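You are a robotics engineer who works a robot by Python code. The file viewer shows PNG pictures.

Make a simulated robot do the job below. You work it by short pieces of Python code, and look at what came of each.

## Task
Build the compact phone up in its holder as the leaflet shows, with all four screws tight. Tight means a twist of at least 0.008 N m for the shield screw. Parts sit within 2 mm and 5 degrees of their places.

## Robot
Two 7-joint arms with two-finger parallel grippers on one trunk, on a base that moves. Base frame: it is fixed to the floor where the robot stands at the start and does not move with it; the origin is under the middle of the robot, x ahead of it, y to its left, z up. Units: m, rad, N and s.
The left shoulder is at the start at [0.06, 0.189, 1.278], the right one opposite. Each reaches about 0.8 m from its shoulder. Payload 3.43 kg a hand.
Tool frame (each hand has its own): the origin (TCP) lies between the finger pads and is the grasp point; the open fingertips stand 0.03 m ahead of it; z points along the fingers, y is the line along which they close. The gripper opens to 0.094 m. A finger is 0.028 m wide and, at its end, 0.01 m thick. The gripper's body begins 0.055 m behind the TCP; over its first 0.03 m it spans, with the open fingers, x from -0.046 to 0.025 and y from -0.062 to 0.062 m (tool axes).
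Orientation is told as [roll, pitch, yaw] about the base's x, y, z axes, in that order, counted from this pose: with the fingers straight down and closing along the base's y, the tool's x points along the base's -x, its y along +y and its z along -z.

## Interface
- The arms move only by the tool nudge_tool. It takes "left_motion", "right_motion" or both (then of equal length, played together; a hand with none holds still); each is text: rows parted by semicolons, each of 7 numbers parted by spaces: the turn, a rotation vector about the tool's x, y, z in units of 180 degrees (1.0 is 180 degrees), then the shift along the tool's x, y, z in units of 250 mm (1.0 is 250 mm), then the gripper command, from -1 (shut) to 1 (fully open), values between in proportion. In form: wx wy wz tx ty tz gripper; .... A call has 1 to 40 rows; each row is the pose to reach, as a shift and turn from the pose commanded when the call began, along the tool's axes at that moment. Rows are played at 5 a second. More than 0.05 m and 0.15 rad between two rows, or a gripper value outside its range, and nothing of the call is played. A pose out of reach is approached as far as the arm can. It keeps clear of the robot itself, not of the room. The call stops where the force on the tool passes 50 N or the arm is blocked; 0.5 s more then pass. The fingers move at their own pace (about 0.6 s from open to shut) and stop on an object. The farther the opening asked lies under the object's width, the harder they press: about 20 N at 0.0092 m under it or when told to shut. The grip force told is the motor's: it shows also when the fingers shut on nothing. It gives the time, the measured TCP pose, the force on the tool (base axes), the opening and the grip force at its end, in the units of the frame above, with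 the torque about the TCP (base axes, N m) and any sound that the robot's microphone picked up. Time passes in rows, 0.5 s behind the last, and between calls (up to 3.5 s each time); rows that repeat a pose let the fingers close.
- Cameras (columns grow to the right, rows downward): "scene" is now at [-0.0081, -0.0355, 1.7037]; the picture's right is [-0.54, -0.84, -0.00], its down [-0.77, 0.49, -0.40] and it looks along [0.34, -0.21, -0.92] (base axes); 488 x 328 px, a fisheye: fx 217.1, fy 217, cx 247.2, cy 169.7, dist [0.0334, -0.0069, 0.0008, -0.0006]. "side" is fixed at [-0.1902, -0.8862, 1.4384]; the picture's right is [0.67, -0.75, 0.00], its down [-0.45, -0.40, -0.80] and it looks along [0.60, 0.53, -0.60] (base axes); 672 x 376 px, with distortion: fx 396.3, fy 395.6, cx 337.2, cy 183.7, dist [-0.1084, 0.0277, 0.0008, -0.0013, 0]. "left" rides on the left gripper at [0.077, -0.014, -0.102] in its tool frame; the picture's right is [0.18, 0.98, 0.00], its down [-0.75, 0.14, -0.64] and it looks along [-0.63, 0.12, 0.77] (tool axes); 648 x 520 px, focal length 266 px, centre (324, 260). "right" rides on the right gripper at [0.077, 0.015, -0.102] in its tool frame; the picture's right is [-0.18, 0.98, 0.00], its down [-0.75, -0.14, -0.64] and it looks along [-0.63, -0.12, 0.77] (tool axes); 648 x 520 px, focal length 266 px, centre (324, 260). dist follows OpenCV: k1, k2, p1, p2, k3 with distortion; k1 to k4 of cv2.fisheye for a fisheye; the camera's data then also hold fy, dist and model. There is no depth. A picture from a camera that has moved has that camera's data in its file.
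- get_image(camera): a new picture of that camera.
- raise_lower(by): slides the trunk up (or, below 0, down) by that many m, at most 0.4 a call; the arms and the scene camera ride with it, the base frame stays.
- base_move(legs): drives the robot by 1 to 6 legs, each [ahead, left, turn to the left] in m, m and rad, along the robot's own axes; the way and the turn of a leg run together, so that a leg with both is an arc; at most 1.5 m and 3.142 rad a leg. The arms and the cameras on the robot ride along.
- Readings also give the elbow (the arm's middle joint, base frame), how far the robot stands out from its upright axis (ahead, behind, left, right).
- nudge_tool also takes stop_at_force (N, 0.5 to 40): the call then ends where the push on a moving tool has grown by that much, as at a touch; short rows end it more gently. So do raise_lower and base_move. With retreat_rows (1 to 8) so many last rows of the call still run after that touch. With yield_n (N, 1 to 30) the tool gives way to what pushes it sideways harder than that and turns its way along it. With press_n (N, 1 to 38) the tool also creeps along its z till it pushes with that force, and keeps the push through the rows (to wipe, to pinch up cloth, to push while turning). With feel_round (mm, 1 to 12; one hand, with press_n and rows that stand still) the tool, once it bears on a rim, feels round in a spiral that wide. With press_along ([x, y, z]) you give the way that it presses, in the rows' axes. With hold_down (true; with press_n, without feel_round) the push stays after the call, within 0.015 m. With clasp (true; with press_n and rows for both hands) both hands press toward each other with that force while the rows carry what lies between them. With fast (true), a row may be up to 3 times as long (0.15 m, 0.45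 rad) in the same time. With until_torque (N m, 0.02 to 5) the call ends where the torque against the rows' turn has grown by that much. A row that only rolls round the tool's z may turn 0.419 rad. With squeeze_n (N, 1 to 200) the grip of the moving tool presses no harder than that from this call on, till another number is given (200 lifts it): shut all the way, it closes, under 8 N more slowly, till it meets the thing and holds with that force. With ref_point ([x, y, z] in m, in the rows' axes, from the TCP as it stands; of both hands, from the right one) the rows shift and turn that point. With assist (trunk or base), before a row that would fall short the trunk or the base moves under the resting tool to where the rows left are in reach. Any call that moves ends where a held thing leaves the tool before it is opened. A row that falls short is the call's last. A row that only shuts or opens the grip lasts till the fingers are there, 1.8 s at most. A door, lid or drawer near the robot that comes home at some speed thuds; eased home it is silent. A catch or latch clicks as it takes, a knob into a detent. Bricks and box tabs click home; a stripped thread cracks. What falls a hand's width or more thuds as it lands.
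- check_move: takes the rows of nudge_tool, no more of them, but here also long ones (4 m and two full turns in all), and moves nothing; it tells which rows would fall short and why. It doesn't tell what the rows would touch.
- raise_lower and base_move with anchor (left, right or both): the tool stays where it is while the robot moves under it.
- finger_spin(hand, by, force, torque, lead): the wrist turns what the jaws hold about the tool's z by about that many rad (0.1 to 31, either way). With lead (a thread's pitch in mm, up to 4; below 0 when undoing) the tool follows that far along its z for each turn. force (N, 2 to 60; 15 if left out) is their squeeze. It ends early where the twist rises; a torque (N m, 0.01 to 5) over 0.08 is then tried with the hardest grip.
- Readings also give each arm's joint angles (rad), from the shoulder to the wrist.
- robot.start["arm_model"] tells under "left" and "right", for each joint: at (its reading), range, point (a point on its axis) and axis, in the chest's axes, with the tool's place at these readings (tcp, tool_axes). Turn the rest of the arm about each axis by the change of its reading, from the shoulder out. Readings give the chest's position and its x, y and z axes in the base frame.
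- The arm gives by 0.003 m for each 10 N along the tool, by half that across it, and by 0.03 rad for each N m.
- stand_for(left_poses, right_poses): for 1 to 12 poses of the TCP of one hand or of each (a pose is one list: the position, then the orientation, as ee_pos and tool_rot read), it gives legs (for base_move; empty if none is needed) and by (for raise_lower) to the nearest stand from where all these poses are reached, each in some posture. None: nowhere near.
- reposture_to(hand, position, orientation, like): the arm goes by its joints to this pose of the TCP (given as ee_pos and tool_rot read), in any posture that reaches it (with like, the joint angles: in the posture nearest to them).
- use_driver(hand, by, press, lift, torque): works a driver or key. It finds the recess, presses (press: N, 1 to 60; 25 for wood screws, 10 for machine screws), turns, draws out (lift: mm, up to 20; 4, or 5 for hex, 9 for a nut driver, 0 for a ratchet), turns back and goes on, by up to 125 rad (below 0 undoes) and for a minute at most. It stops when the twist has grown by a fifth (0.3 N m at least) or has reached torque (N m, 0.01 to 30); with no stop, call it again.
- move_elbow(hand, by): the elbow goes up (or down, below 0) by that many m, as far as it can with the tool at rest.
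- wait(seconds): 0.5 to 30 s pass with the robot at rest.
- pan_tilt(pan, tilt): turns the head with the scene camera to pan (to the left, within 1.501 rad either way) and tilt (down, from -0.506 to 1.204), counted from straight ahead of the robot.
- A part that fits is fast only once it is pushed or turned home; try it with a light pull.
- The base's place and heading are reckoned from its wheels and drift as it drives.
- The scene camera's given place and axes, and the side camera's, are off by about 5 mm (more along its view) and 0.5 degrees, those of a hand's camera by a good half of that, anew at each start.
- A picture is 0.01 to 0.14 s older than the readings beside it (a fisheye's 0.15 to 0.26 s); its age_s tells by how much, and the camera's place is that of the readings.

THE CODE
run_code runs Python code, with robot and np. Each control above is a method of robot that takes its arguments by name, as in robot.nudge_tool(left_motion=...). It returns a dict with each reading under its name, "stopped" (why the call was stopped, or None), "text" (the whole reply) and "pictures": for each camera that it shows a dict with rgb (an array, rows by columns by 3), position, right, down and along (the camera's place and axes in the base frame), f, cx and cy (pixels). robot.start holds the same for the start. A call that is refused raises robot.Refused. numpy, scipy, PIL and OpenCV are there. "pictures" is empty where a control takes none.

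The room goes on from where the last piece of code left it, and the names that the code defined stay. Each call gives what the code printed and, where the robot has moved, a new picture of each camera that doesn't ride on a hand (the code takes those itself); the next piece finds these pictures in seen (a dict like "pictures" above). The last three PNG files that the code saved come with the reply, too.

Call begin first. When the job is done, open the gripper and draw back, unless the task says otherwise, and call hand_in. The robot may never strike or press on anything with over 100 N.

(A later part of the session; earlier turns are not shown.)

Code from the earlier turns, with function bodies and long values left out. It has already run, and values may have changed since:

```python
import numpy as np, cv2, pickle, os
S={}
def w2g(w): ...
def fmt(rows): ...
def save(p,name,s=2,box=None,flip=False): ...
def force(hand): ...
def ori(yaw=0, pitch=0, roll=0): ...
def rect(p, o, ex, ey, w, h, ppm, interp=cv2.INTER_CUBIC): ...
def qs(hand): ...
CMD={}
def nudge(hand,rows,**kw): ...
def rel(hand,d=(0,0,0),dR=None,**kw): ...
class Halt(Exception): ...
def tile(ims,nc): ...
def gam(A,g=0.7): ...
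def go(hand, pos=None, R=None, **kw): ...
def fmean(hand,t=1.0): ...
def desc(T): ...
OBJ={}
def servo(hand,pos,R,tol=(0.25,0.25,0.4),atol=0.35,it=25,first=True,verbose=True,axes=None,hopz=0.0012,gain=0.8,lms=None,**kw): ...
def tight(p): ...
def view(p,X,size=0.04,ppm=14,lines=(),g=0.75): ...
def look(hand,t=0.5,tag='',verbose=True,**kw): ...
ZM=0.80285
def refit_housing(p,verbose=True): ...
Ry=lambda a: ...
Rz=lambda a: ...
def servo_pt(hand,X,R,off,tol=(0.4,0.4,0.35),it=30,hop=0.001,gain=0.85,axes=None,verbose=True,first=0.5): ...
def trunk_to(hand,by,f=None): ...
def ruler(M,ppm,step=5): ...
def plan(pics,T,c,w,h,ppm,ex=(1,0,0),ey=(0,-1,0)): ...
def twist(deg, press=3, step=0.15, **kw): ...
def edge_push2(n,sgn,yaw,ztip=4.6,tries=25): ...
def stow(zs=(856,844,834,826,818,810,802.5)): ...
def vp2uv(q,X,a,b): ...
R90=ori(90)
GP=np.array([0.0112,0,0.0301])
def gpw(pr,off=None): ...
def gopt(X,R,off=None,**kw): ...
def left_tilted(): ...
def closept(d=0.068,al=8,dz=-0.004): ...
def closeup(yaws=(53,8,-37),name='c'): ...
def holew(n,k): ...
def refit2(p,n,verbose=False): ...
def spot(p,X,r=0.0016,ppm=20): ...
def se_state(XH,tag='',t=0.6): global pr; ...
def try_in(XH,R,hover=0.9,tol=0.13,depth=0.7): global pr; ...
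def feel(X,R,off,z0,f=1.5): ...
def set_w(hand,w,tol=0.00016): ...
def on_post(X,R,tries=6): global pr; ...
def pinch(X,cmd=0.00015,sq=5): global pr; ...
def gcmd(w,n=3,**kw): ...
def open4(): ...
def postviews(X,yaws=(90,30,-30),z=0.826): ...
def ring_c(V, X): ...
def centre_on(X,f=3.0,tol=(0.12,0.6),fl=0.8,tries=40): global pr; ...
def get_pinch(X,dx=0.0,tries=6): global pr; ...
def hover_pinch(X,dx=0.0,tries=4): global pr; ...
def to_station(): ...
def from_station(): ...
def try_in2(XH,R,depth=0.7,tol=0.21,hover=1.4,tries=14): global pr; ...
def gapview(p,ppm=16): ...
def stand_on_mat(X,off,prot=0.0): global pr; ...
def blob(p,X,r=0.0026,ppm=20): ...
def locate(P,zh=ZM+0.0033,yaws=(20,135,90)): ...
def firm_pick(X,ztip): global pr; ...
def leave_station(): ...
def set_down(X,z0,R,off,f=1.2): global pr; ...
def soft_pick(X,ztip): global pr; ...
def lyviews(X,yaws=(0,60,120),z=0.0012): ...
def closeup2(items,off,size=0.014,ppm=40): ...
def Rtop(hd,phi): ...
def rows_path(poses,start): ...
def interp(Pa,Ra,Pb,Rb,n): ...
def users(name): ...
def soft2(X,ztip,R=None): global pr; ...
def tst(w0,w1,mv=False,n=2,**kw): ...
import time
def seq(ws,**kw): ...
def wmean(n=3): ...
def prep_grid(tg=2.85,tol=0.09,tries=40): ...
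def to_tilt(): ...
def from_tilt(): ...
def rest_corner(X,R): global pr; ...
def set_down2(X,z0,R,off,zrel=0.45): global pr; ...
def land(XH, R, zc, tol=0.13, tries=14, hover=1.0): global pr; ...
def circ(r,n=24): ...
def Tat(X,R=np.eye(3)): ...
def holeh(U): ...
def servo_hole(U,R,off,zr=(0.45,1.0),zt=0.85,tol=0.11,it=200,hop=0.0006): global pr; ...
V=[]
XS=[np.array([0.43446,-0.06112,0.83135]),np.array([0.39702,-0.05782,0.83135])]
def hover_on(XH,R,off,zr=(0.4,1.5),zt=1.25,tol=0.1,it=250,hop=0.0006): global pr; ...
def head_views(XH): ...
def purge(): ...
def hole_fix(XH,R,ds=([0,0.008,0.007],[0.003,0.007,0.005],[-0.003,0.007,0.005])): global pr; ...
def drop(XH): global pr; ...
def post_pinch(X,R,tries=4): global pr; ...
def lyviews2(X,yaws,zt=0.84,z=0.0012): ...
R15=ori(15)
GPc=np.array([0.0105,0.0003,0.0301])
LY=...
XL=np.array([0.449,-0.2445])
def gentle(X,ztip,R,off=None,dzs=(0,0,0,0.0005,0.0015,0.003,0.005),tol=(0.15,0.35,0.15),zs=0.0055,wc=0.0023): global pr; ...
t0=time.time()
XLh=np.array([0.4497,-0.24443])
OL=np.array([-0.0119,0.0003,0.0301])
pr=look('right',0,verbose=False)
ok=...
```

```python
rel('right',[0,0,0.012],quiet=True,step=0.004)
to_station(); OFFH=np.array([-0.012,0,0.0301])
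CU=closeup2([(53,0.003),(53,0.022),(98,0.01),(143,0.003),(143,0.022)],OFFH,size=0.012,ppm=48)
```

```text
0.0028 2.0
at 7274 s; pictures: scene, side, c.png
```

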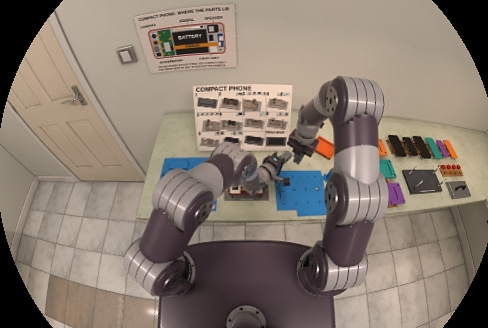

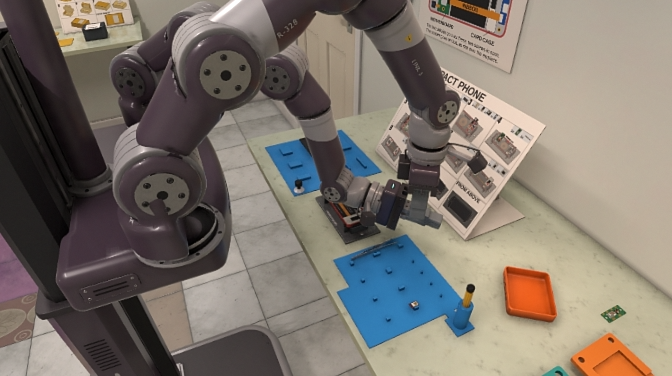

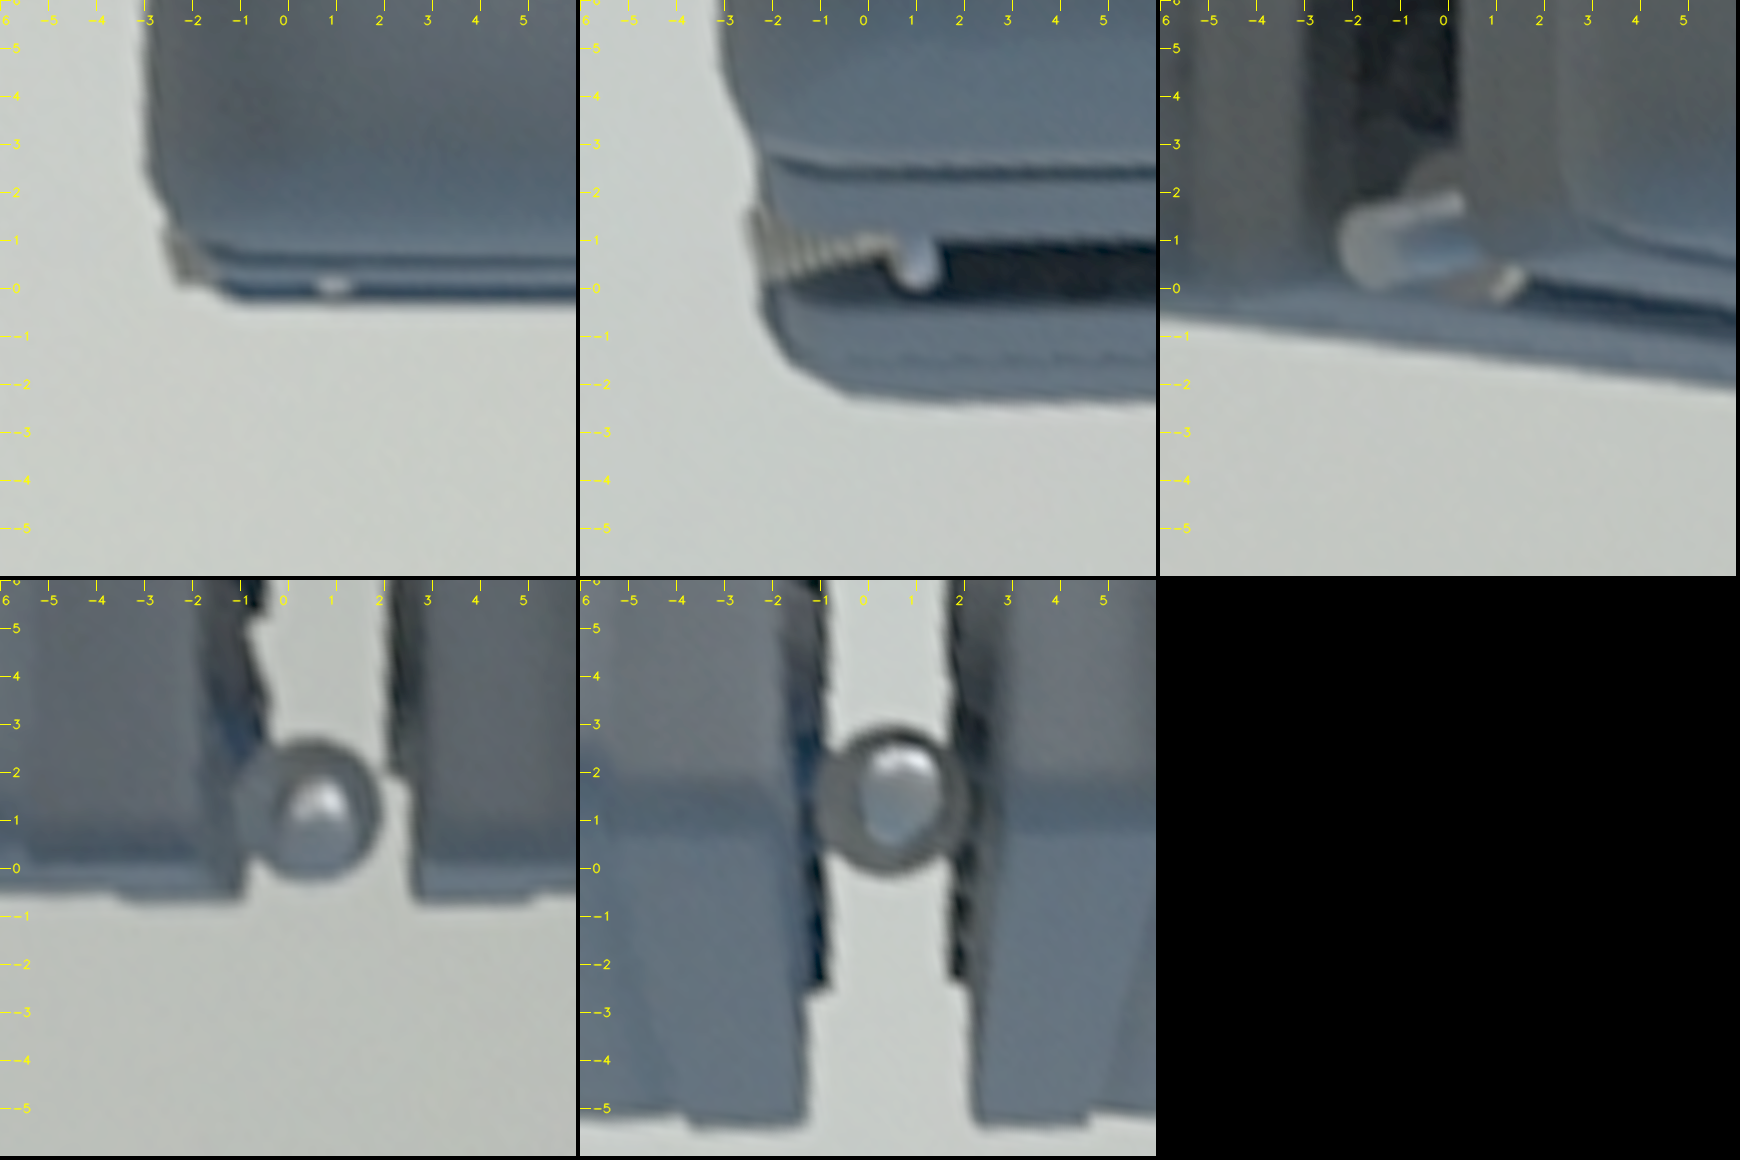

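```python
SE=np.array([-0.01465,0.00042,0.02955])
from_station()
P2=np.array([0.43,-0.09,0.99]); go('right',P2,ori(0),step=0.02,quiet=True); go('right',P2,ori(80),quiet=True); q=qs('right'); print(q)
Ra2=ori(np.degrees(2.55-q[0])); go('right',P2,Ra2,quiet=True); q=qs('right'); print(q)
hdp=-np.degrees(q[0]); Rb2=Rz(hdp)@Ry(-74)@Rz(-hdp)@Ra2; Pm2=P2+[-0.01,0,-0.03]
RT2=Rtop(-5,76); XH=XS[0]-[0.0003,0,0]; PH2=XH+[0,0,0.08]-RT2@SE
pth=interp(P2,Ra2,Pm2,Rb2,12)+interp(Pm2,Rb2,PH2,RT2,8)+interp(PH2,RT2,PH2-[0,0,0.079],RT2,4)
print(robot.check_move(right_motion=fmt(rows_path(pth,CMD['right'])))['text'],S['right_gripper_width'],S['right_gripper_force'])
```

```text
  localize: weak fix [0.38 0.16 0.3 ]
[-0.251  0.466  0.225  1.85  -0.003  0.592 -1.143]
[-0.255  0.461  0.244  1.833 -0.003  0.599 -2.545]
every row is in reach 0.0028 2.0
at 7294 s; pictures: scene, side
```

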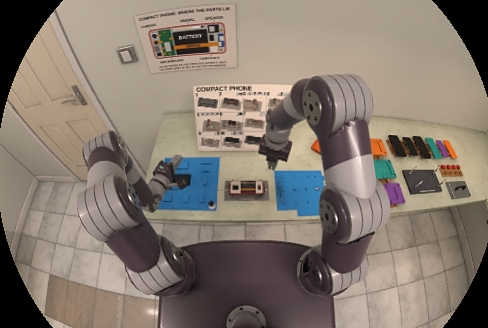

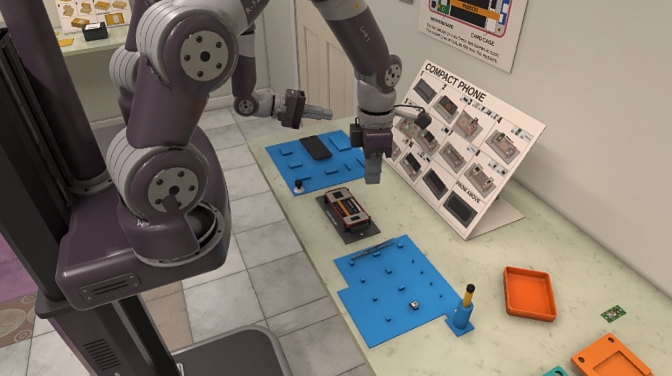

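```python
go('right',Pm2,Rb2,astep=0.08,quiet=True); print(qs('right'))
go('right',PH2,RT2,astep=0.08,step=0.012,quiet=True); print(qs('right')); pr=look('right')
gopt(XH+[-0.012,0,0.04],RT2,off=SE,step=0.008,quiet=True); pr=look('right')
gopt(XH+[-0.022,0,0.015],RT2,off=SE,step=0.004,quiet=True,stop_at_force=2.5); pr=look('right'); print(qs('right'),S['right_gripper_width'],S['right_gripper_force'],gpw(pr,SE))
refit_housing(pr,False); print(desc(OBJ['housing']['T']),OBJ['housing']['n'])
save(cv2.resize(pr['rgb'],None,fx=1.6,fy=1.6,interpolation=cv2.INTER_CUBIC),'b',1)
```

```text
[-0.257  0.377  1.047  2.011 -0.002 -1.585 -2.543]
[-0.763  0.565  0.984  1.852  0.815 -1.501 -2.946]
  loc right 5239 n 39 med 0.08 d [ 0.59  0.04  0.36  0.1  -0.37 -0.41] sd [0.14 0.13 0.15] tcp [408.56 -59.82 933.27] [174.74 -75.98  -0.34]
  loc right 5240 n 87 med 0.10 d [ 0.57 -0.02  0.87 -0.66 -0.47 -1.37] sd [0.07 0.08 0.1 ] tcp [398.81 -59.19 893.93] [174.82 -75.95  -0.19]
  loc right 5241 n 137 med 0.08 d [-0.35 -0.67  0.93  0.59 -0.49 -0.85] sd [0.05 0.07 0.08] tcp [386.31 -57.2  867.41] [174.93 -75.98  -0.06]
[-0.848  0.813  1.038  1.651  0.894 -1.548 -2.852] 0.0028 1.7 [ 0.4113 -0.0598  0.846 ]
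xyz [418.98  -0.89 825.8 ] rx 0.00 ry 0.00 yaw -0.03 19
at 7306 s; pictures: scene, side, b.png
```

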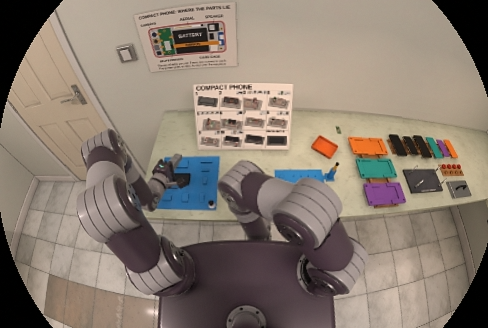

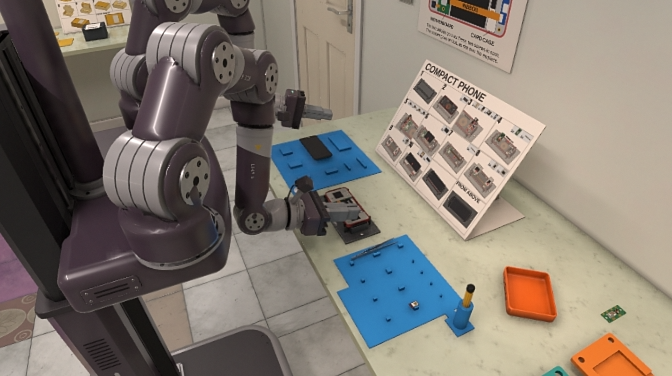

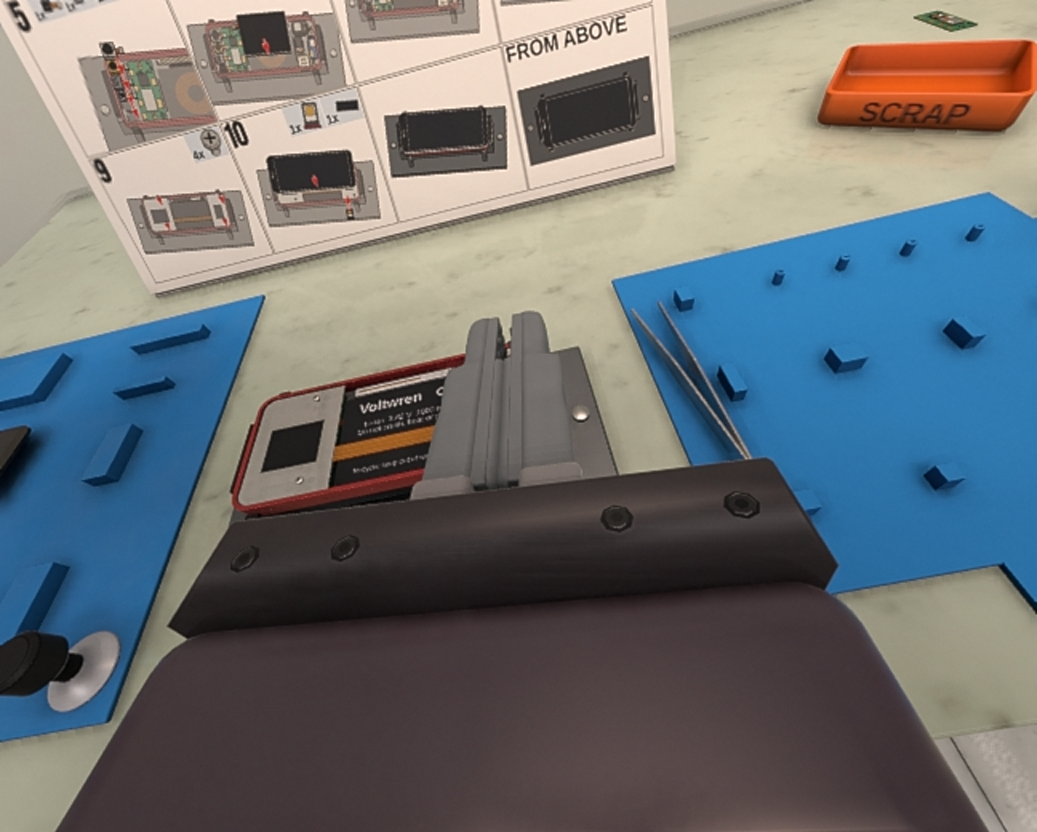

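```python
def spotb(p,X,r=0.0016,ppm=20):
    A=rect(p,np.asarray(X,float),np.array([1.,0,0]),np.array([0,1.,0]),2*r+0.001,2*r+0.001,ppm).astype(float)[...,2]; N=A.shape[0]; g=(np.arange(N)-(N-1)/2)/ppm
    xx,yy=np.meshgrid(g,g); m=np.hypot(xx,yy)<r*1e3; A=cv2.GaussianBlur(A,(0,0),2); bg=np.median(A[(~m)&(np.hypot(xx,yy)<r*1e3+0.4)]); d=np.clip(bg-A,0,None)*m; d=np.clip(d/d.max()-0.3,0,0.4)
    return np.asarray(X)+np.array([(d*xx).sum(),(d*yy).sum(),0])/d.sum()/1e3
print('upright check',[np.round(spotb(q,XS[0])*1e3,2)[:2] for q in V[:3]])
VT=[];HT=[]
for d in([0,-0.026,0.008],[-0.006,-0.026,0.006],[0.004,-0.027,0.006],[0,0.03,0.008],[0.003,0.03,0.006]):
    gopt(XH+d,RT2,off=SE,step=0.006,quiet=True,stop_at_force=3); pr=look('right',verbose=False); q=tight(pr); VT.append(q); refit_housing(pr,False)
    s_=spotb(q,XH); s_=spotb(q,s_); HT.append(s_); print(np.round(s_*1e3,2),np.round(spot(q,s_,r=0.0014)*1e3,2),desc(OBJ['housing']['T']),OBJ['housing']['n'],np.round(pr['sd']*1e3,2))
save(tile([ruler(gam(plan([q],np.eye(4),XH*1e3,10,10,34,ex=(0,-1,0),ey=(-1,0,0))),34,1) for q in VT],5),'b',1)
```

```text
upright check [array([434.4 , -61.24]), array([434.45, -61.25]), array([434.48, -61.17])]
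[433.15 -59.91 831.35] [432.39 -59.5  831.35] xyz [418.99  -0.82 825.8 ] rx 0.00 ry 0.00 yaw -0.05 21 [0.08 0.08 0.07]
[433.52 -61.12 831.35] [433.22 -60.72 831.35] xyz [419.11  -0.85 825.8 ] rx 0.00 ry 0.00 yaw -0.08 20 [0.06 0.06 0.06]
[433.36 -60.76 831.35] [433.02 -59.81 831.35] xyz [418.95  -1.07 825.8 ] rx 0.00 ry 0.00 yaw -0.09 21 [0.07 0.08 0.06]
[434.15 -61.27 831.35] [434.14 -61.25 831.35] xyz [418.98  -0.8  825.8 ] rx 0.00 ry 0.00 yaw -0.09 3 [0.05 0.07 0.07]
[434.16 -61.2  831.35] [434.15 -61.18 831.35] xyz [419.    -0.79 825.8 ] rx 0.00 ry 0.00 yaw -0.09 3 [0.05 0.07 0.06]
at 7315 s; pictures: scene, side, b.png
```

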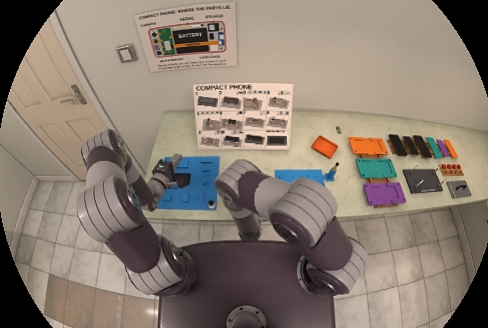

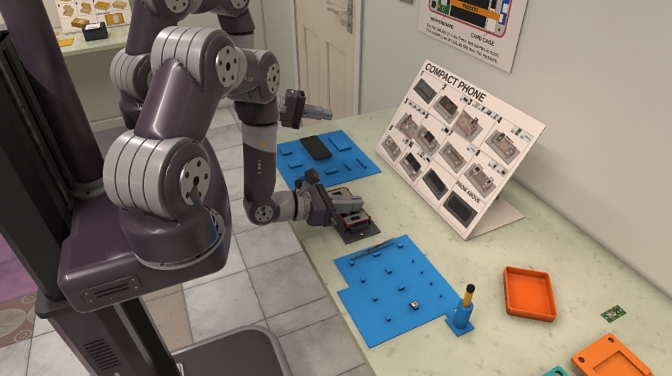

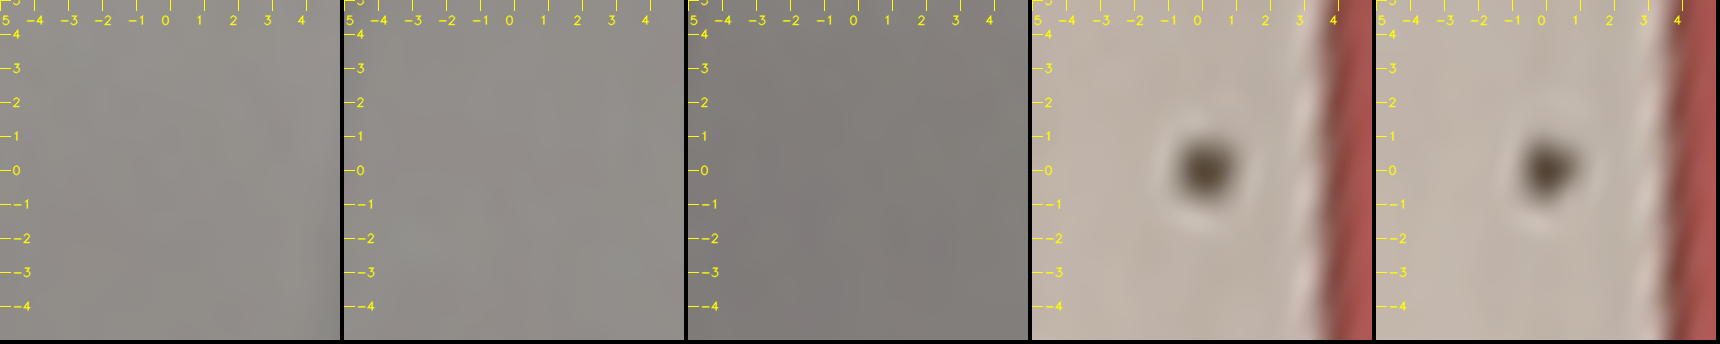

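```python
XH=np.array([0.43415,-0.06118,0.83135]); t0=time.time()
gopt(XH+[0,0,0.007],RT2,off=SE,step=0.006,quiet=True,stop_at_force=3)
pr=servo('right',XH+[0,0,0.0045]-RT2@SE,RT2,tol=(0.6,0.6,0.6),atol=0.3,step=0.002); refit_housing(pr,False); Th0=OBJ['housing']['T'].copy(); print(desc(Th0),OBJ['housing']['n'])
print(hover_on(XH,RT2,SE,zr=(0.95,2.15),zt=2.1,tol=0.125,it=110),time.time()-t0)
for k in range(2): pr=look('right',0,verbose=False); refit_housing(pr,False); print(desc(OBJ['housing']['T']),OBJ['housing']['n'],np.round((gpw(pr,SE)-XH)*1e3,2))
print(fmean('right',0.6),S['right_gripper_width'],S['right_gripper_force'])
```

```text
servo right it 4 ok err mm [-0.23  0.58 -0.13] deg [-0.06  0.11 -0.02] sd [0.05 0.06 0.06] id 5251 F [-0.4  0.2 -0.8]
xyz [419.09  -0.95 825.8 ] rx 0.00 ry 0.00 yaw -0.11 14
  on the hole after 84 [-0.06 -0.03  1.85] w 0.0028 [0.05 0.06 0.06] [175.29 -75.9    0.32]
True 324.3549122810364
xyz [419.06  -0.87 825.8 ] rx 0.00 ry 0.00 yaw -0.10 16 [-0.09 -0.05  1.87]
xyz [419.07  -0.85 825.8 ] rx 0.00 ry 0.00 yaw -0.10 16 [-0.05 -0.01  1.84]
[-0.1631  0.0489  0.09  ] 0.0028 1.8
at 7374 s; pictures: scene, side
```

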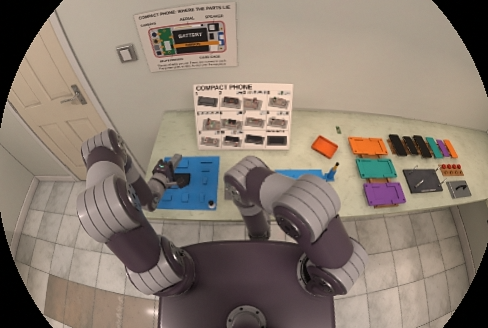

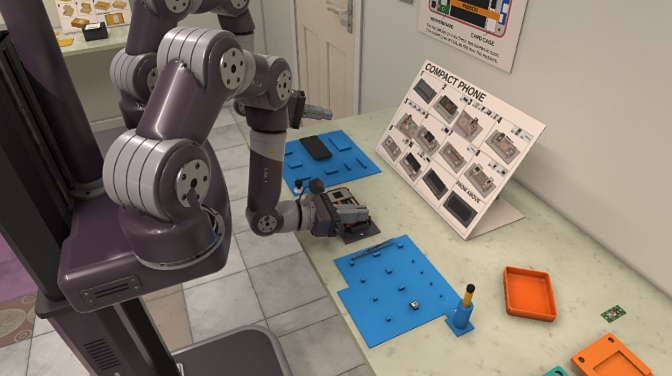

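```python
r=nudge('right',[np.r_[np.zeros(6),w2g(0.010)]]); print(r['stopped'],S['right_gripper_width'],force('right'))
trunk_to('right',0.008); gcmd(0.045,2); pr=look('right',verbose=False)
B=view(pr,XH+[0,0,0.001],0.014,40,g=0.7); C=view(pr,XH+[0,0,0.001],0.014,40,lines=[(Tat(XH),circ(0.00078),(255,255,0)),(Tat(XH+[0,0,0.0023]),circ(0.00155),(0,255,255))],g=0.7)
X3h=np.array([0.39674,-0.05782,0.83135]); D_=view(pr,X3h+[0,0,0.001],0.014,40,lines=[(Tat(X3h),circ(0.00078),(255,255,0)),(Tat(X3h+[0,0,0.0023]),circ(0.00155),(0,255,255))],g=0.7)
save(np.hstack([B,C,D_]),'b',1)
```

```text
None 0.0103 [-1.4832 -0.101  -0.4   ]
at 7377 s; pictures: scene, side, b.png
```

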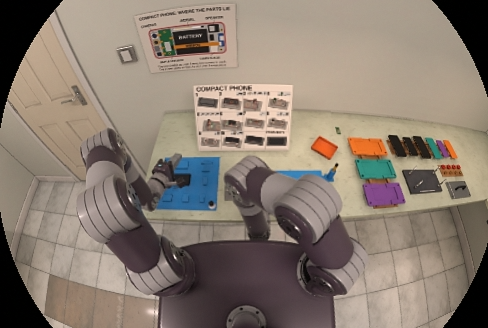

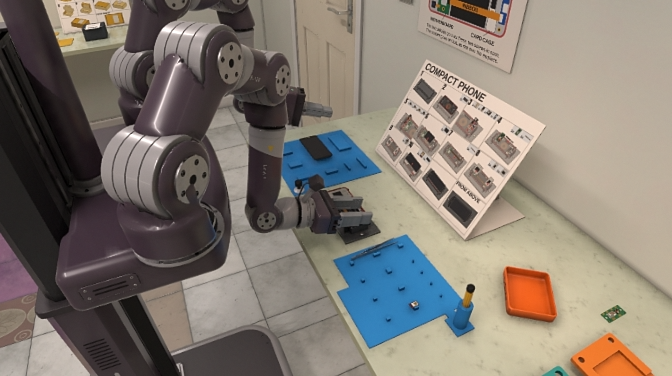

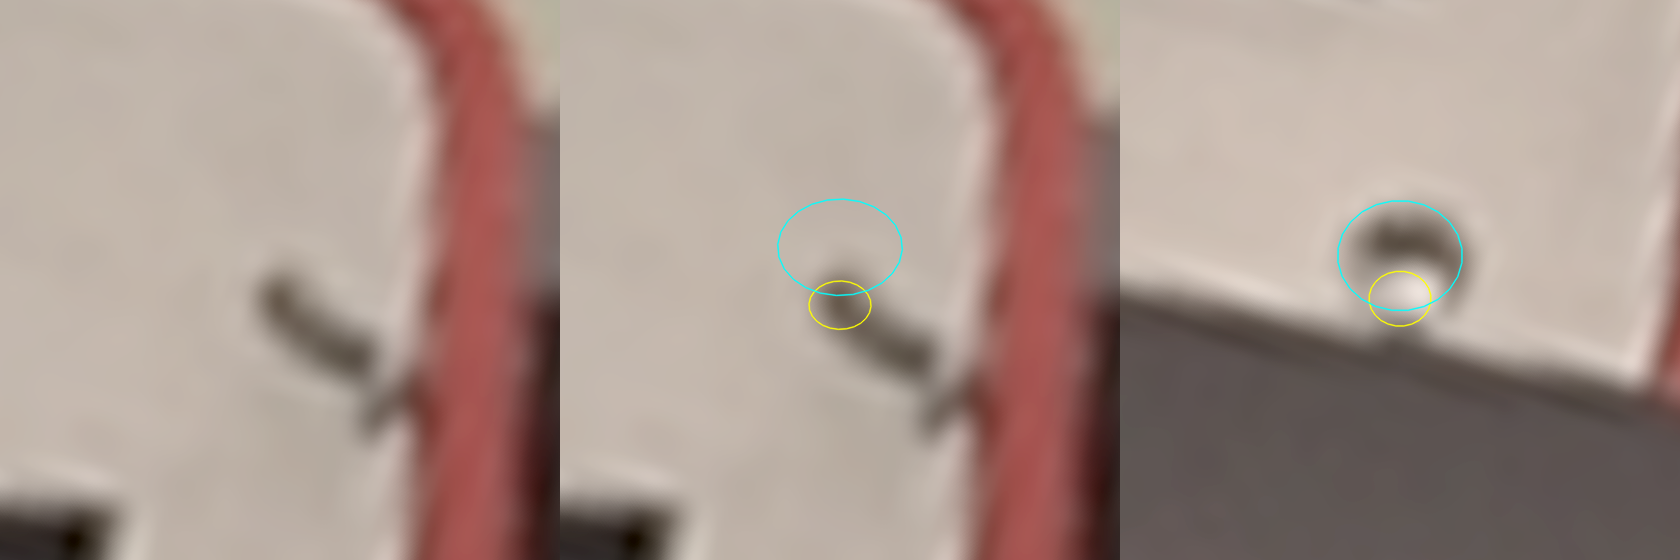

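```python
purge()
def from_tilt2():
    rel('right',[0,0,0.03],quiet=True,step=0.008); go('right',PH2,RT2,quiet=True,step=0.012)
    go('right',Pm2,Rb2,astep=0.08,step=0.012,quiet=True); go('right',P2,Ra2,astep=0.08,quiet=True); print(qs('right')); return look('right',verbose=False)
pr=from_tilt2()
ZS=0.83135; XL=np.array([0.4328,-0.0625])
def lyviews3(X,yaws,zt=0.845,z=ZS+0.0012):
    LY=[]
    for yw in yaws:
        R=ori(yw); go('right',np.r_[X[:2],zt]-R@[0.018,0,0.03],R,grip=w2g(0.04),quiet=True); LY.append(tight(look('right',verbose=False)))
    save(tile([ruler(gam(plan([q],np.eye(4),np.r_[X[:2],z]*1e3,10,10,43,ex=(0,-1,0),ey=(-1,0,0)),0.8),43,1) for q in LY],4),'c',1)
    print([np.round((q['position']-np.r_[X[:2],z])*1e3) for q in LY]); return LY
go('right',np.r_[XL,0.92],ori(150),quiet=True); LY=lyviews3(XL,(150,90,20,-60))
```

```text
[-0.255  0.49   0.258  1.834  0.002  0.555 -2.552]
[array([ 42., -45., 146.]), array([-15., -60., 146.]), array([-63.,  -5., 145.]), array([-15.,  61., 145.])]
at 7398 s; pictures: scene, side, c.png
```

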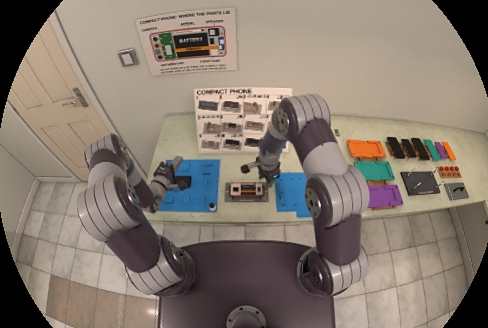

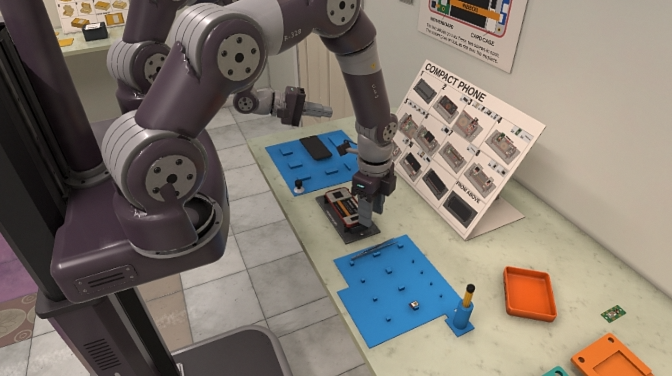

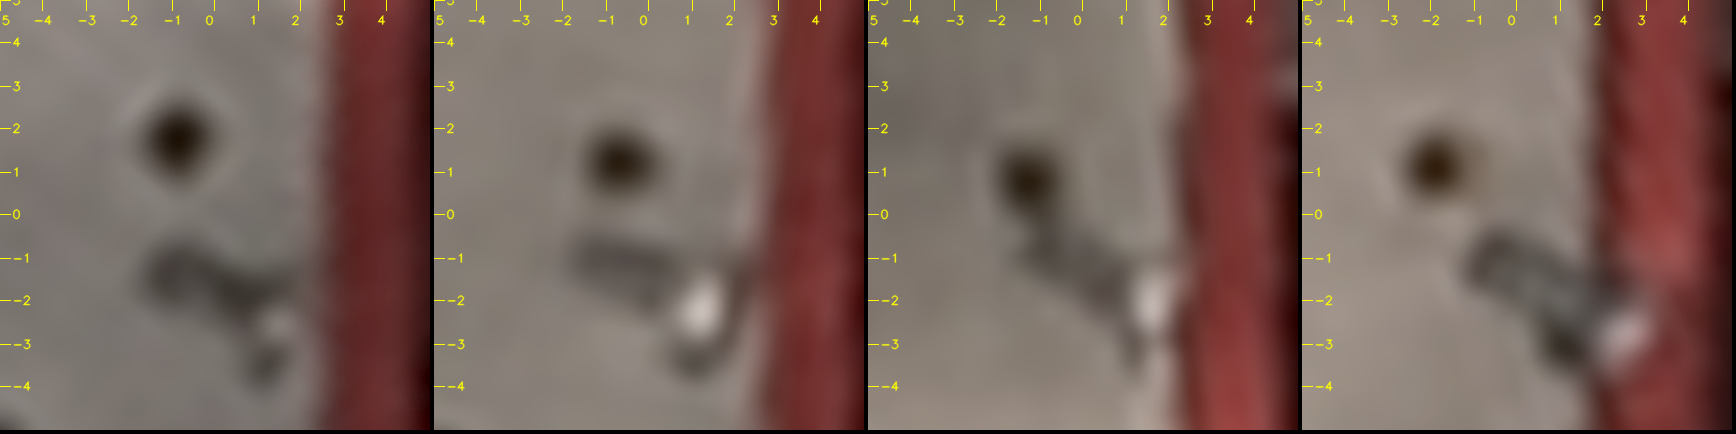

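```python
t0=time.time(); XLh=np.array([0.43043,-0.0641]); OL=np.array([-0.0119,0.0,0.0301]); R65=ori(65)
gopt(np.r_[XLh,0.855],R65,off=OL,quiet=True); pr=look('right',0,verbose=False)
ok=gentle(XLh,0.83248,R65,off=OL,dzs=(0.0001,0.0001,0.0001,0.0006,0.002,0.004,0.007),tol=(0.28,0.4,0.17),zs=0.006,wc=0.0022); print(ok,time.time()-t0)
```

```text
servo_pt it 5 ok err [-0.04 -0.32 -0.11] F [-0.4 -0.9  2.3]
  w0 0.0102 w 0.003 gf 1.5 None z 0.8393546575409272
True 52.01199221611023
at 7416 s; pictures: scene, side, b.png
```

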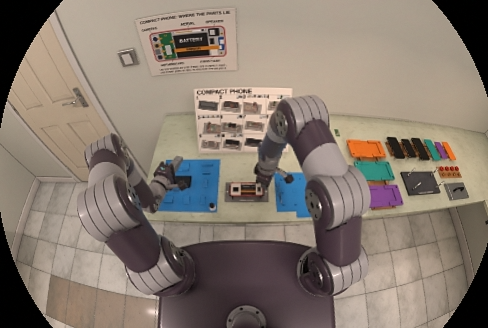

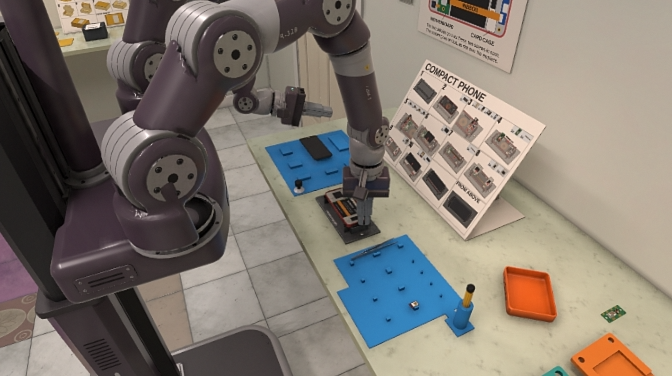

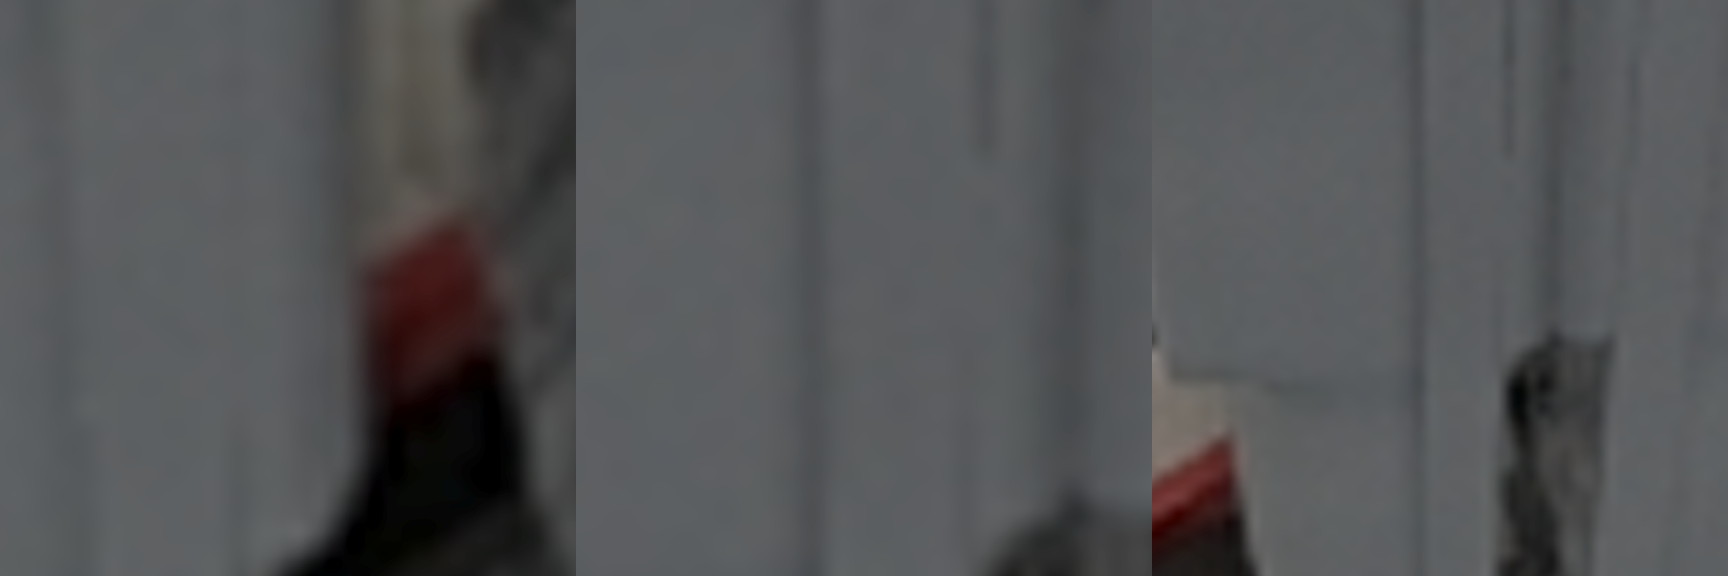

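```python
rel('right',[0,0,0.015],quiet=True,step=0.004); CUold=CU
to_station(); OFFH=np.array([-0.012,0,0.0301])
CU=closeup2([(53,0.003),(53,0.022),(98,0.01),(143,0.003),(143,0.018),(53,0.001)],OFFH,size=0.012,ppm=48)
```

```text
!! cmd off by [-0.0057 -0.0013  0.0023]
  !! cmd off by [0.0061 0.0029 0.0001]
0.003 2.2
at 7448 s; pictures: scene, side, c.png
```

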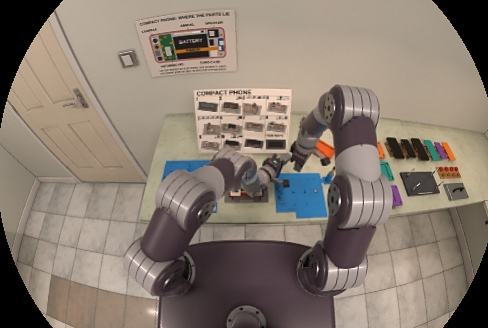

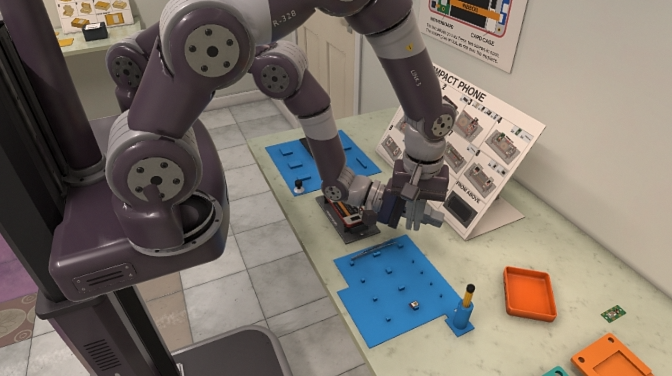

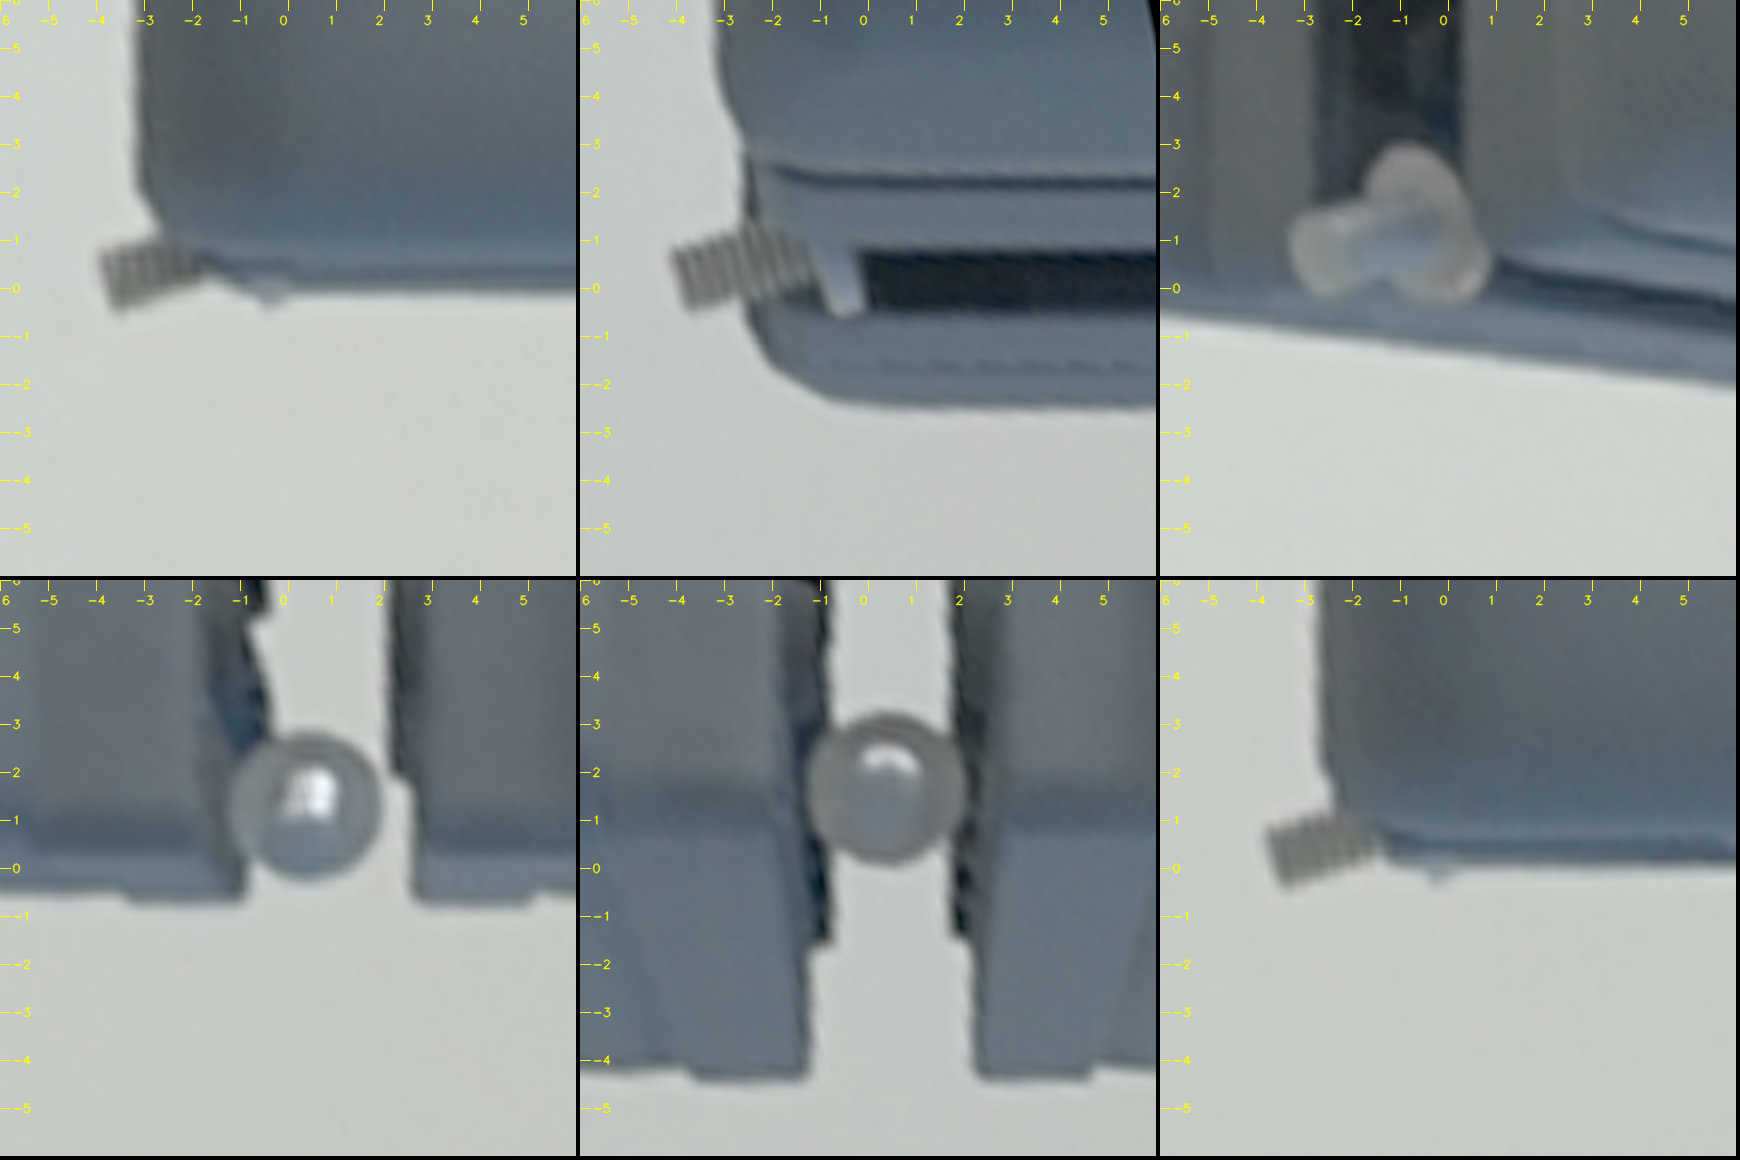

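```python
SE=np.array([-0.01595,0.00005,0.03032]); t0=time.time()
from_station()
gopt((0.434,-0.06,0.89),R90,step=0.02,quiet=True); pr=look('right',verbose=False)
HU=[]
for yw in(90,150):
    R=ori(yw); gopt(XH+[0,0,0.012],R,off=np.array([0.02,0,0.03]),step=0.01,quiet=True); pr=look('right',verbose=False); q=tight(pr); s_=spotb(q,XH,r=0.0018); s_=spotb(q,s_); HU.append(s_)
print(np.round(np.array(HU)*1e3,2))
go('right',P2,Ra2,step=0.02,quiet=True); q=qs('right'); print(q)
hdp=-np.degrees(q[0]); Rb2=Rz(hdp)@Ry(-74)@Rz(-hdp)@Ra2; RT2=Rtop(-5,73.5); PH2=XH+[0,0,0.08]-RT2@SE
go('right',Pm2,Rb2,astep=0.08,quiet=True); go('right',PH2,RT2,astep=0.08,step=0.012,quiet=True); print(qs('right')); pr=look('right',verbose=False)
gopt(XH+[0,0.03,0.03],RT2,off=SE,step=0.008,quiet=True); pr=look('right',verbose=False)
VT=[];HT=[]
for d in([0,0.03,0.007],[0.003,0.028,0.005],[-0.003,0.03,0.005]):
    gopt(XH+d,RT2,off=SE,step=0.004,quiet=True,stop_at_force=3); pr=look('right',verbose=False); q=tight(pr); VT.append(q)
    s_=spotb(q,HU[0]); s_=spotb(q,s_); HT.append(s_)
print(np.round(np.array(HT)*1e3,2),S['right_gripper_width'],S['right_gripper_force'],time.time()-t0)
save(tile([ruler(gam(plan([q],np.eye(4),np.mean(HT,0)*1e3,10,10,34,ex=(0,-1,0),ey=(-1,0,0))),34,1) for q in VT],5),'b',1)
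```

```text
localize: weak fix [0.39 0.16 0.31]
[[434.32 -61.33 831.35]
 [434.31 -61.05 831.35]]
[-0.251  0.429  0.414  1.73   0.01   0.567 -2.566]
[-0.75   0.522  1.148  1.684  0.794 -1.428 -2.981]
[[434.42 -61.23 831.35]
 [434.37 -61.24 831.35]
 [434.3  -61.24 831.35]] 0.003 1.9 73.80659818649292
at 7481 s; pictures: scene, side, b.png
```

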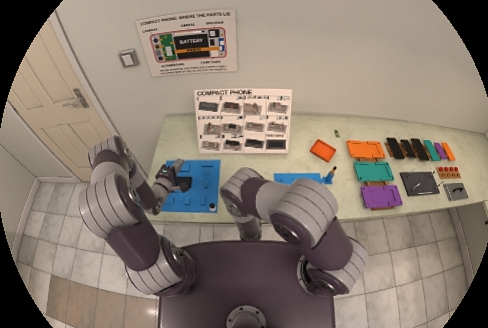

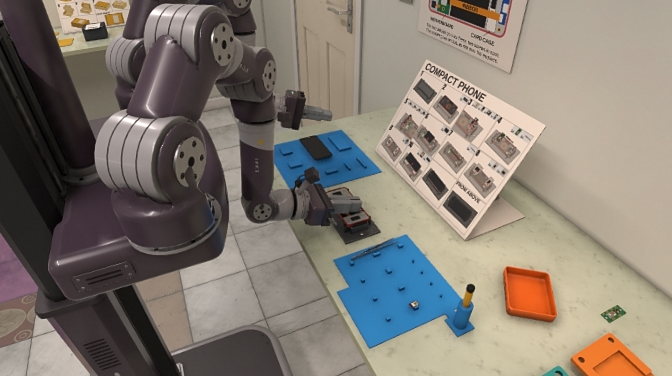

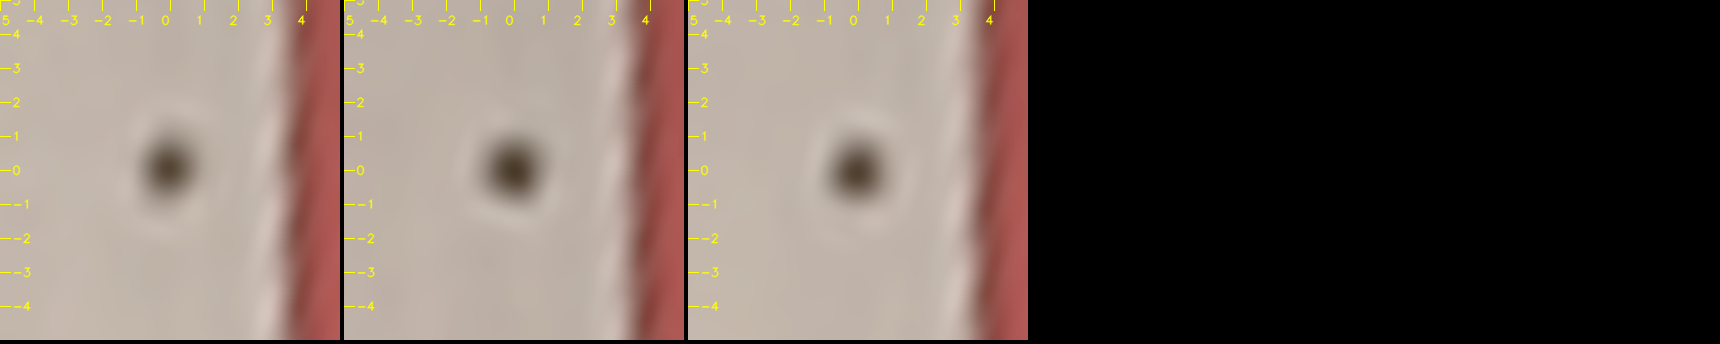

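```python
XH=np.array([0.43434,-0.0612,0.83135]); t0=time.time()
gopt(XH+[0,0,0.006],RT2,off=SE,step=0.006,quiet=True,stop_at_force=3)
pr=servo('right',XH+[0,0,0.004]-RT2@SE,RT2,tol=(0.6,0.6,0.6),atol=0.3,step=0.002); refit_housing(pr,False); Th0=OBJ['housing']['T'].copy(); print(desc(Th0),OBJ['housing']['n'])
print(hover_on(XH,RT2,SE,zr=(0.3,1.8),zt=1.6,tol=0.115,it=120),time.time()-t0)
for k in range(2): pr=look('right',0,verbose=False); refit_housing(pr,False); print(desc(OBJ['housing']['T']),OBJ['housing']['n'],np.round((gpw(pr,SE)-XH)*1e3,2))
print(fmean('right',0.6),S['right_gripper_width'],S['right_gripper_force'])
```

```text
servo right it 1 ok err mm [-0.4   0.13  0.28] deg [ 0.26  0.02 -0.22] sd [0.04 0.05 0.05] id 5387 F [-0.1  0.9  0.3]
xyz [419.13  -0.91 825.8 ] rx 0.00 ry 0.00 yaw -0.07 14
  on the hole after 52 [-0.02 -0.11  1.53] w 0.0034 [0.05 0.05 0.06] [173.81 -73.46  -1.03]
True 195.08741927146912
xyz [418.81  -1.3  825.8 ] rx 0.00 ry 0.00 yaw -0.05 14 [-0.01 -0.14  1.51]
xyz [418.81  -1.3  825.8 ] rx 0.00 ry 0.00 yaw -0.03 14 [-0.01 -0.13  1.52]
[ 0.2543  0.0672 -0.12  ] 0.0034 1.6
at 7519 s; pictures: scene, side
```

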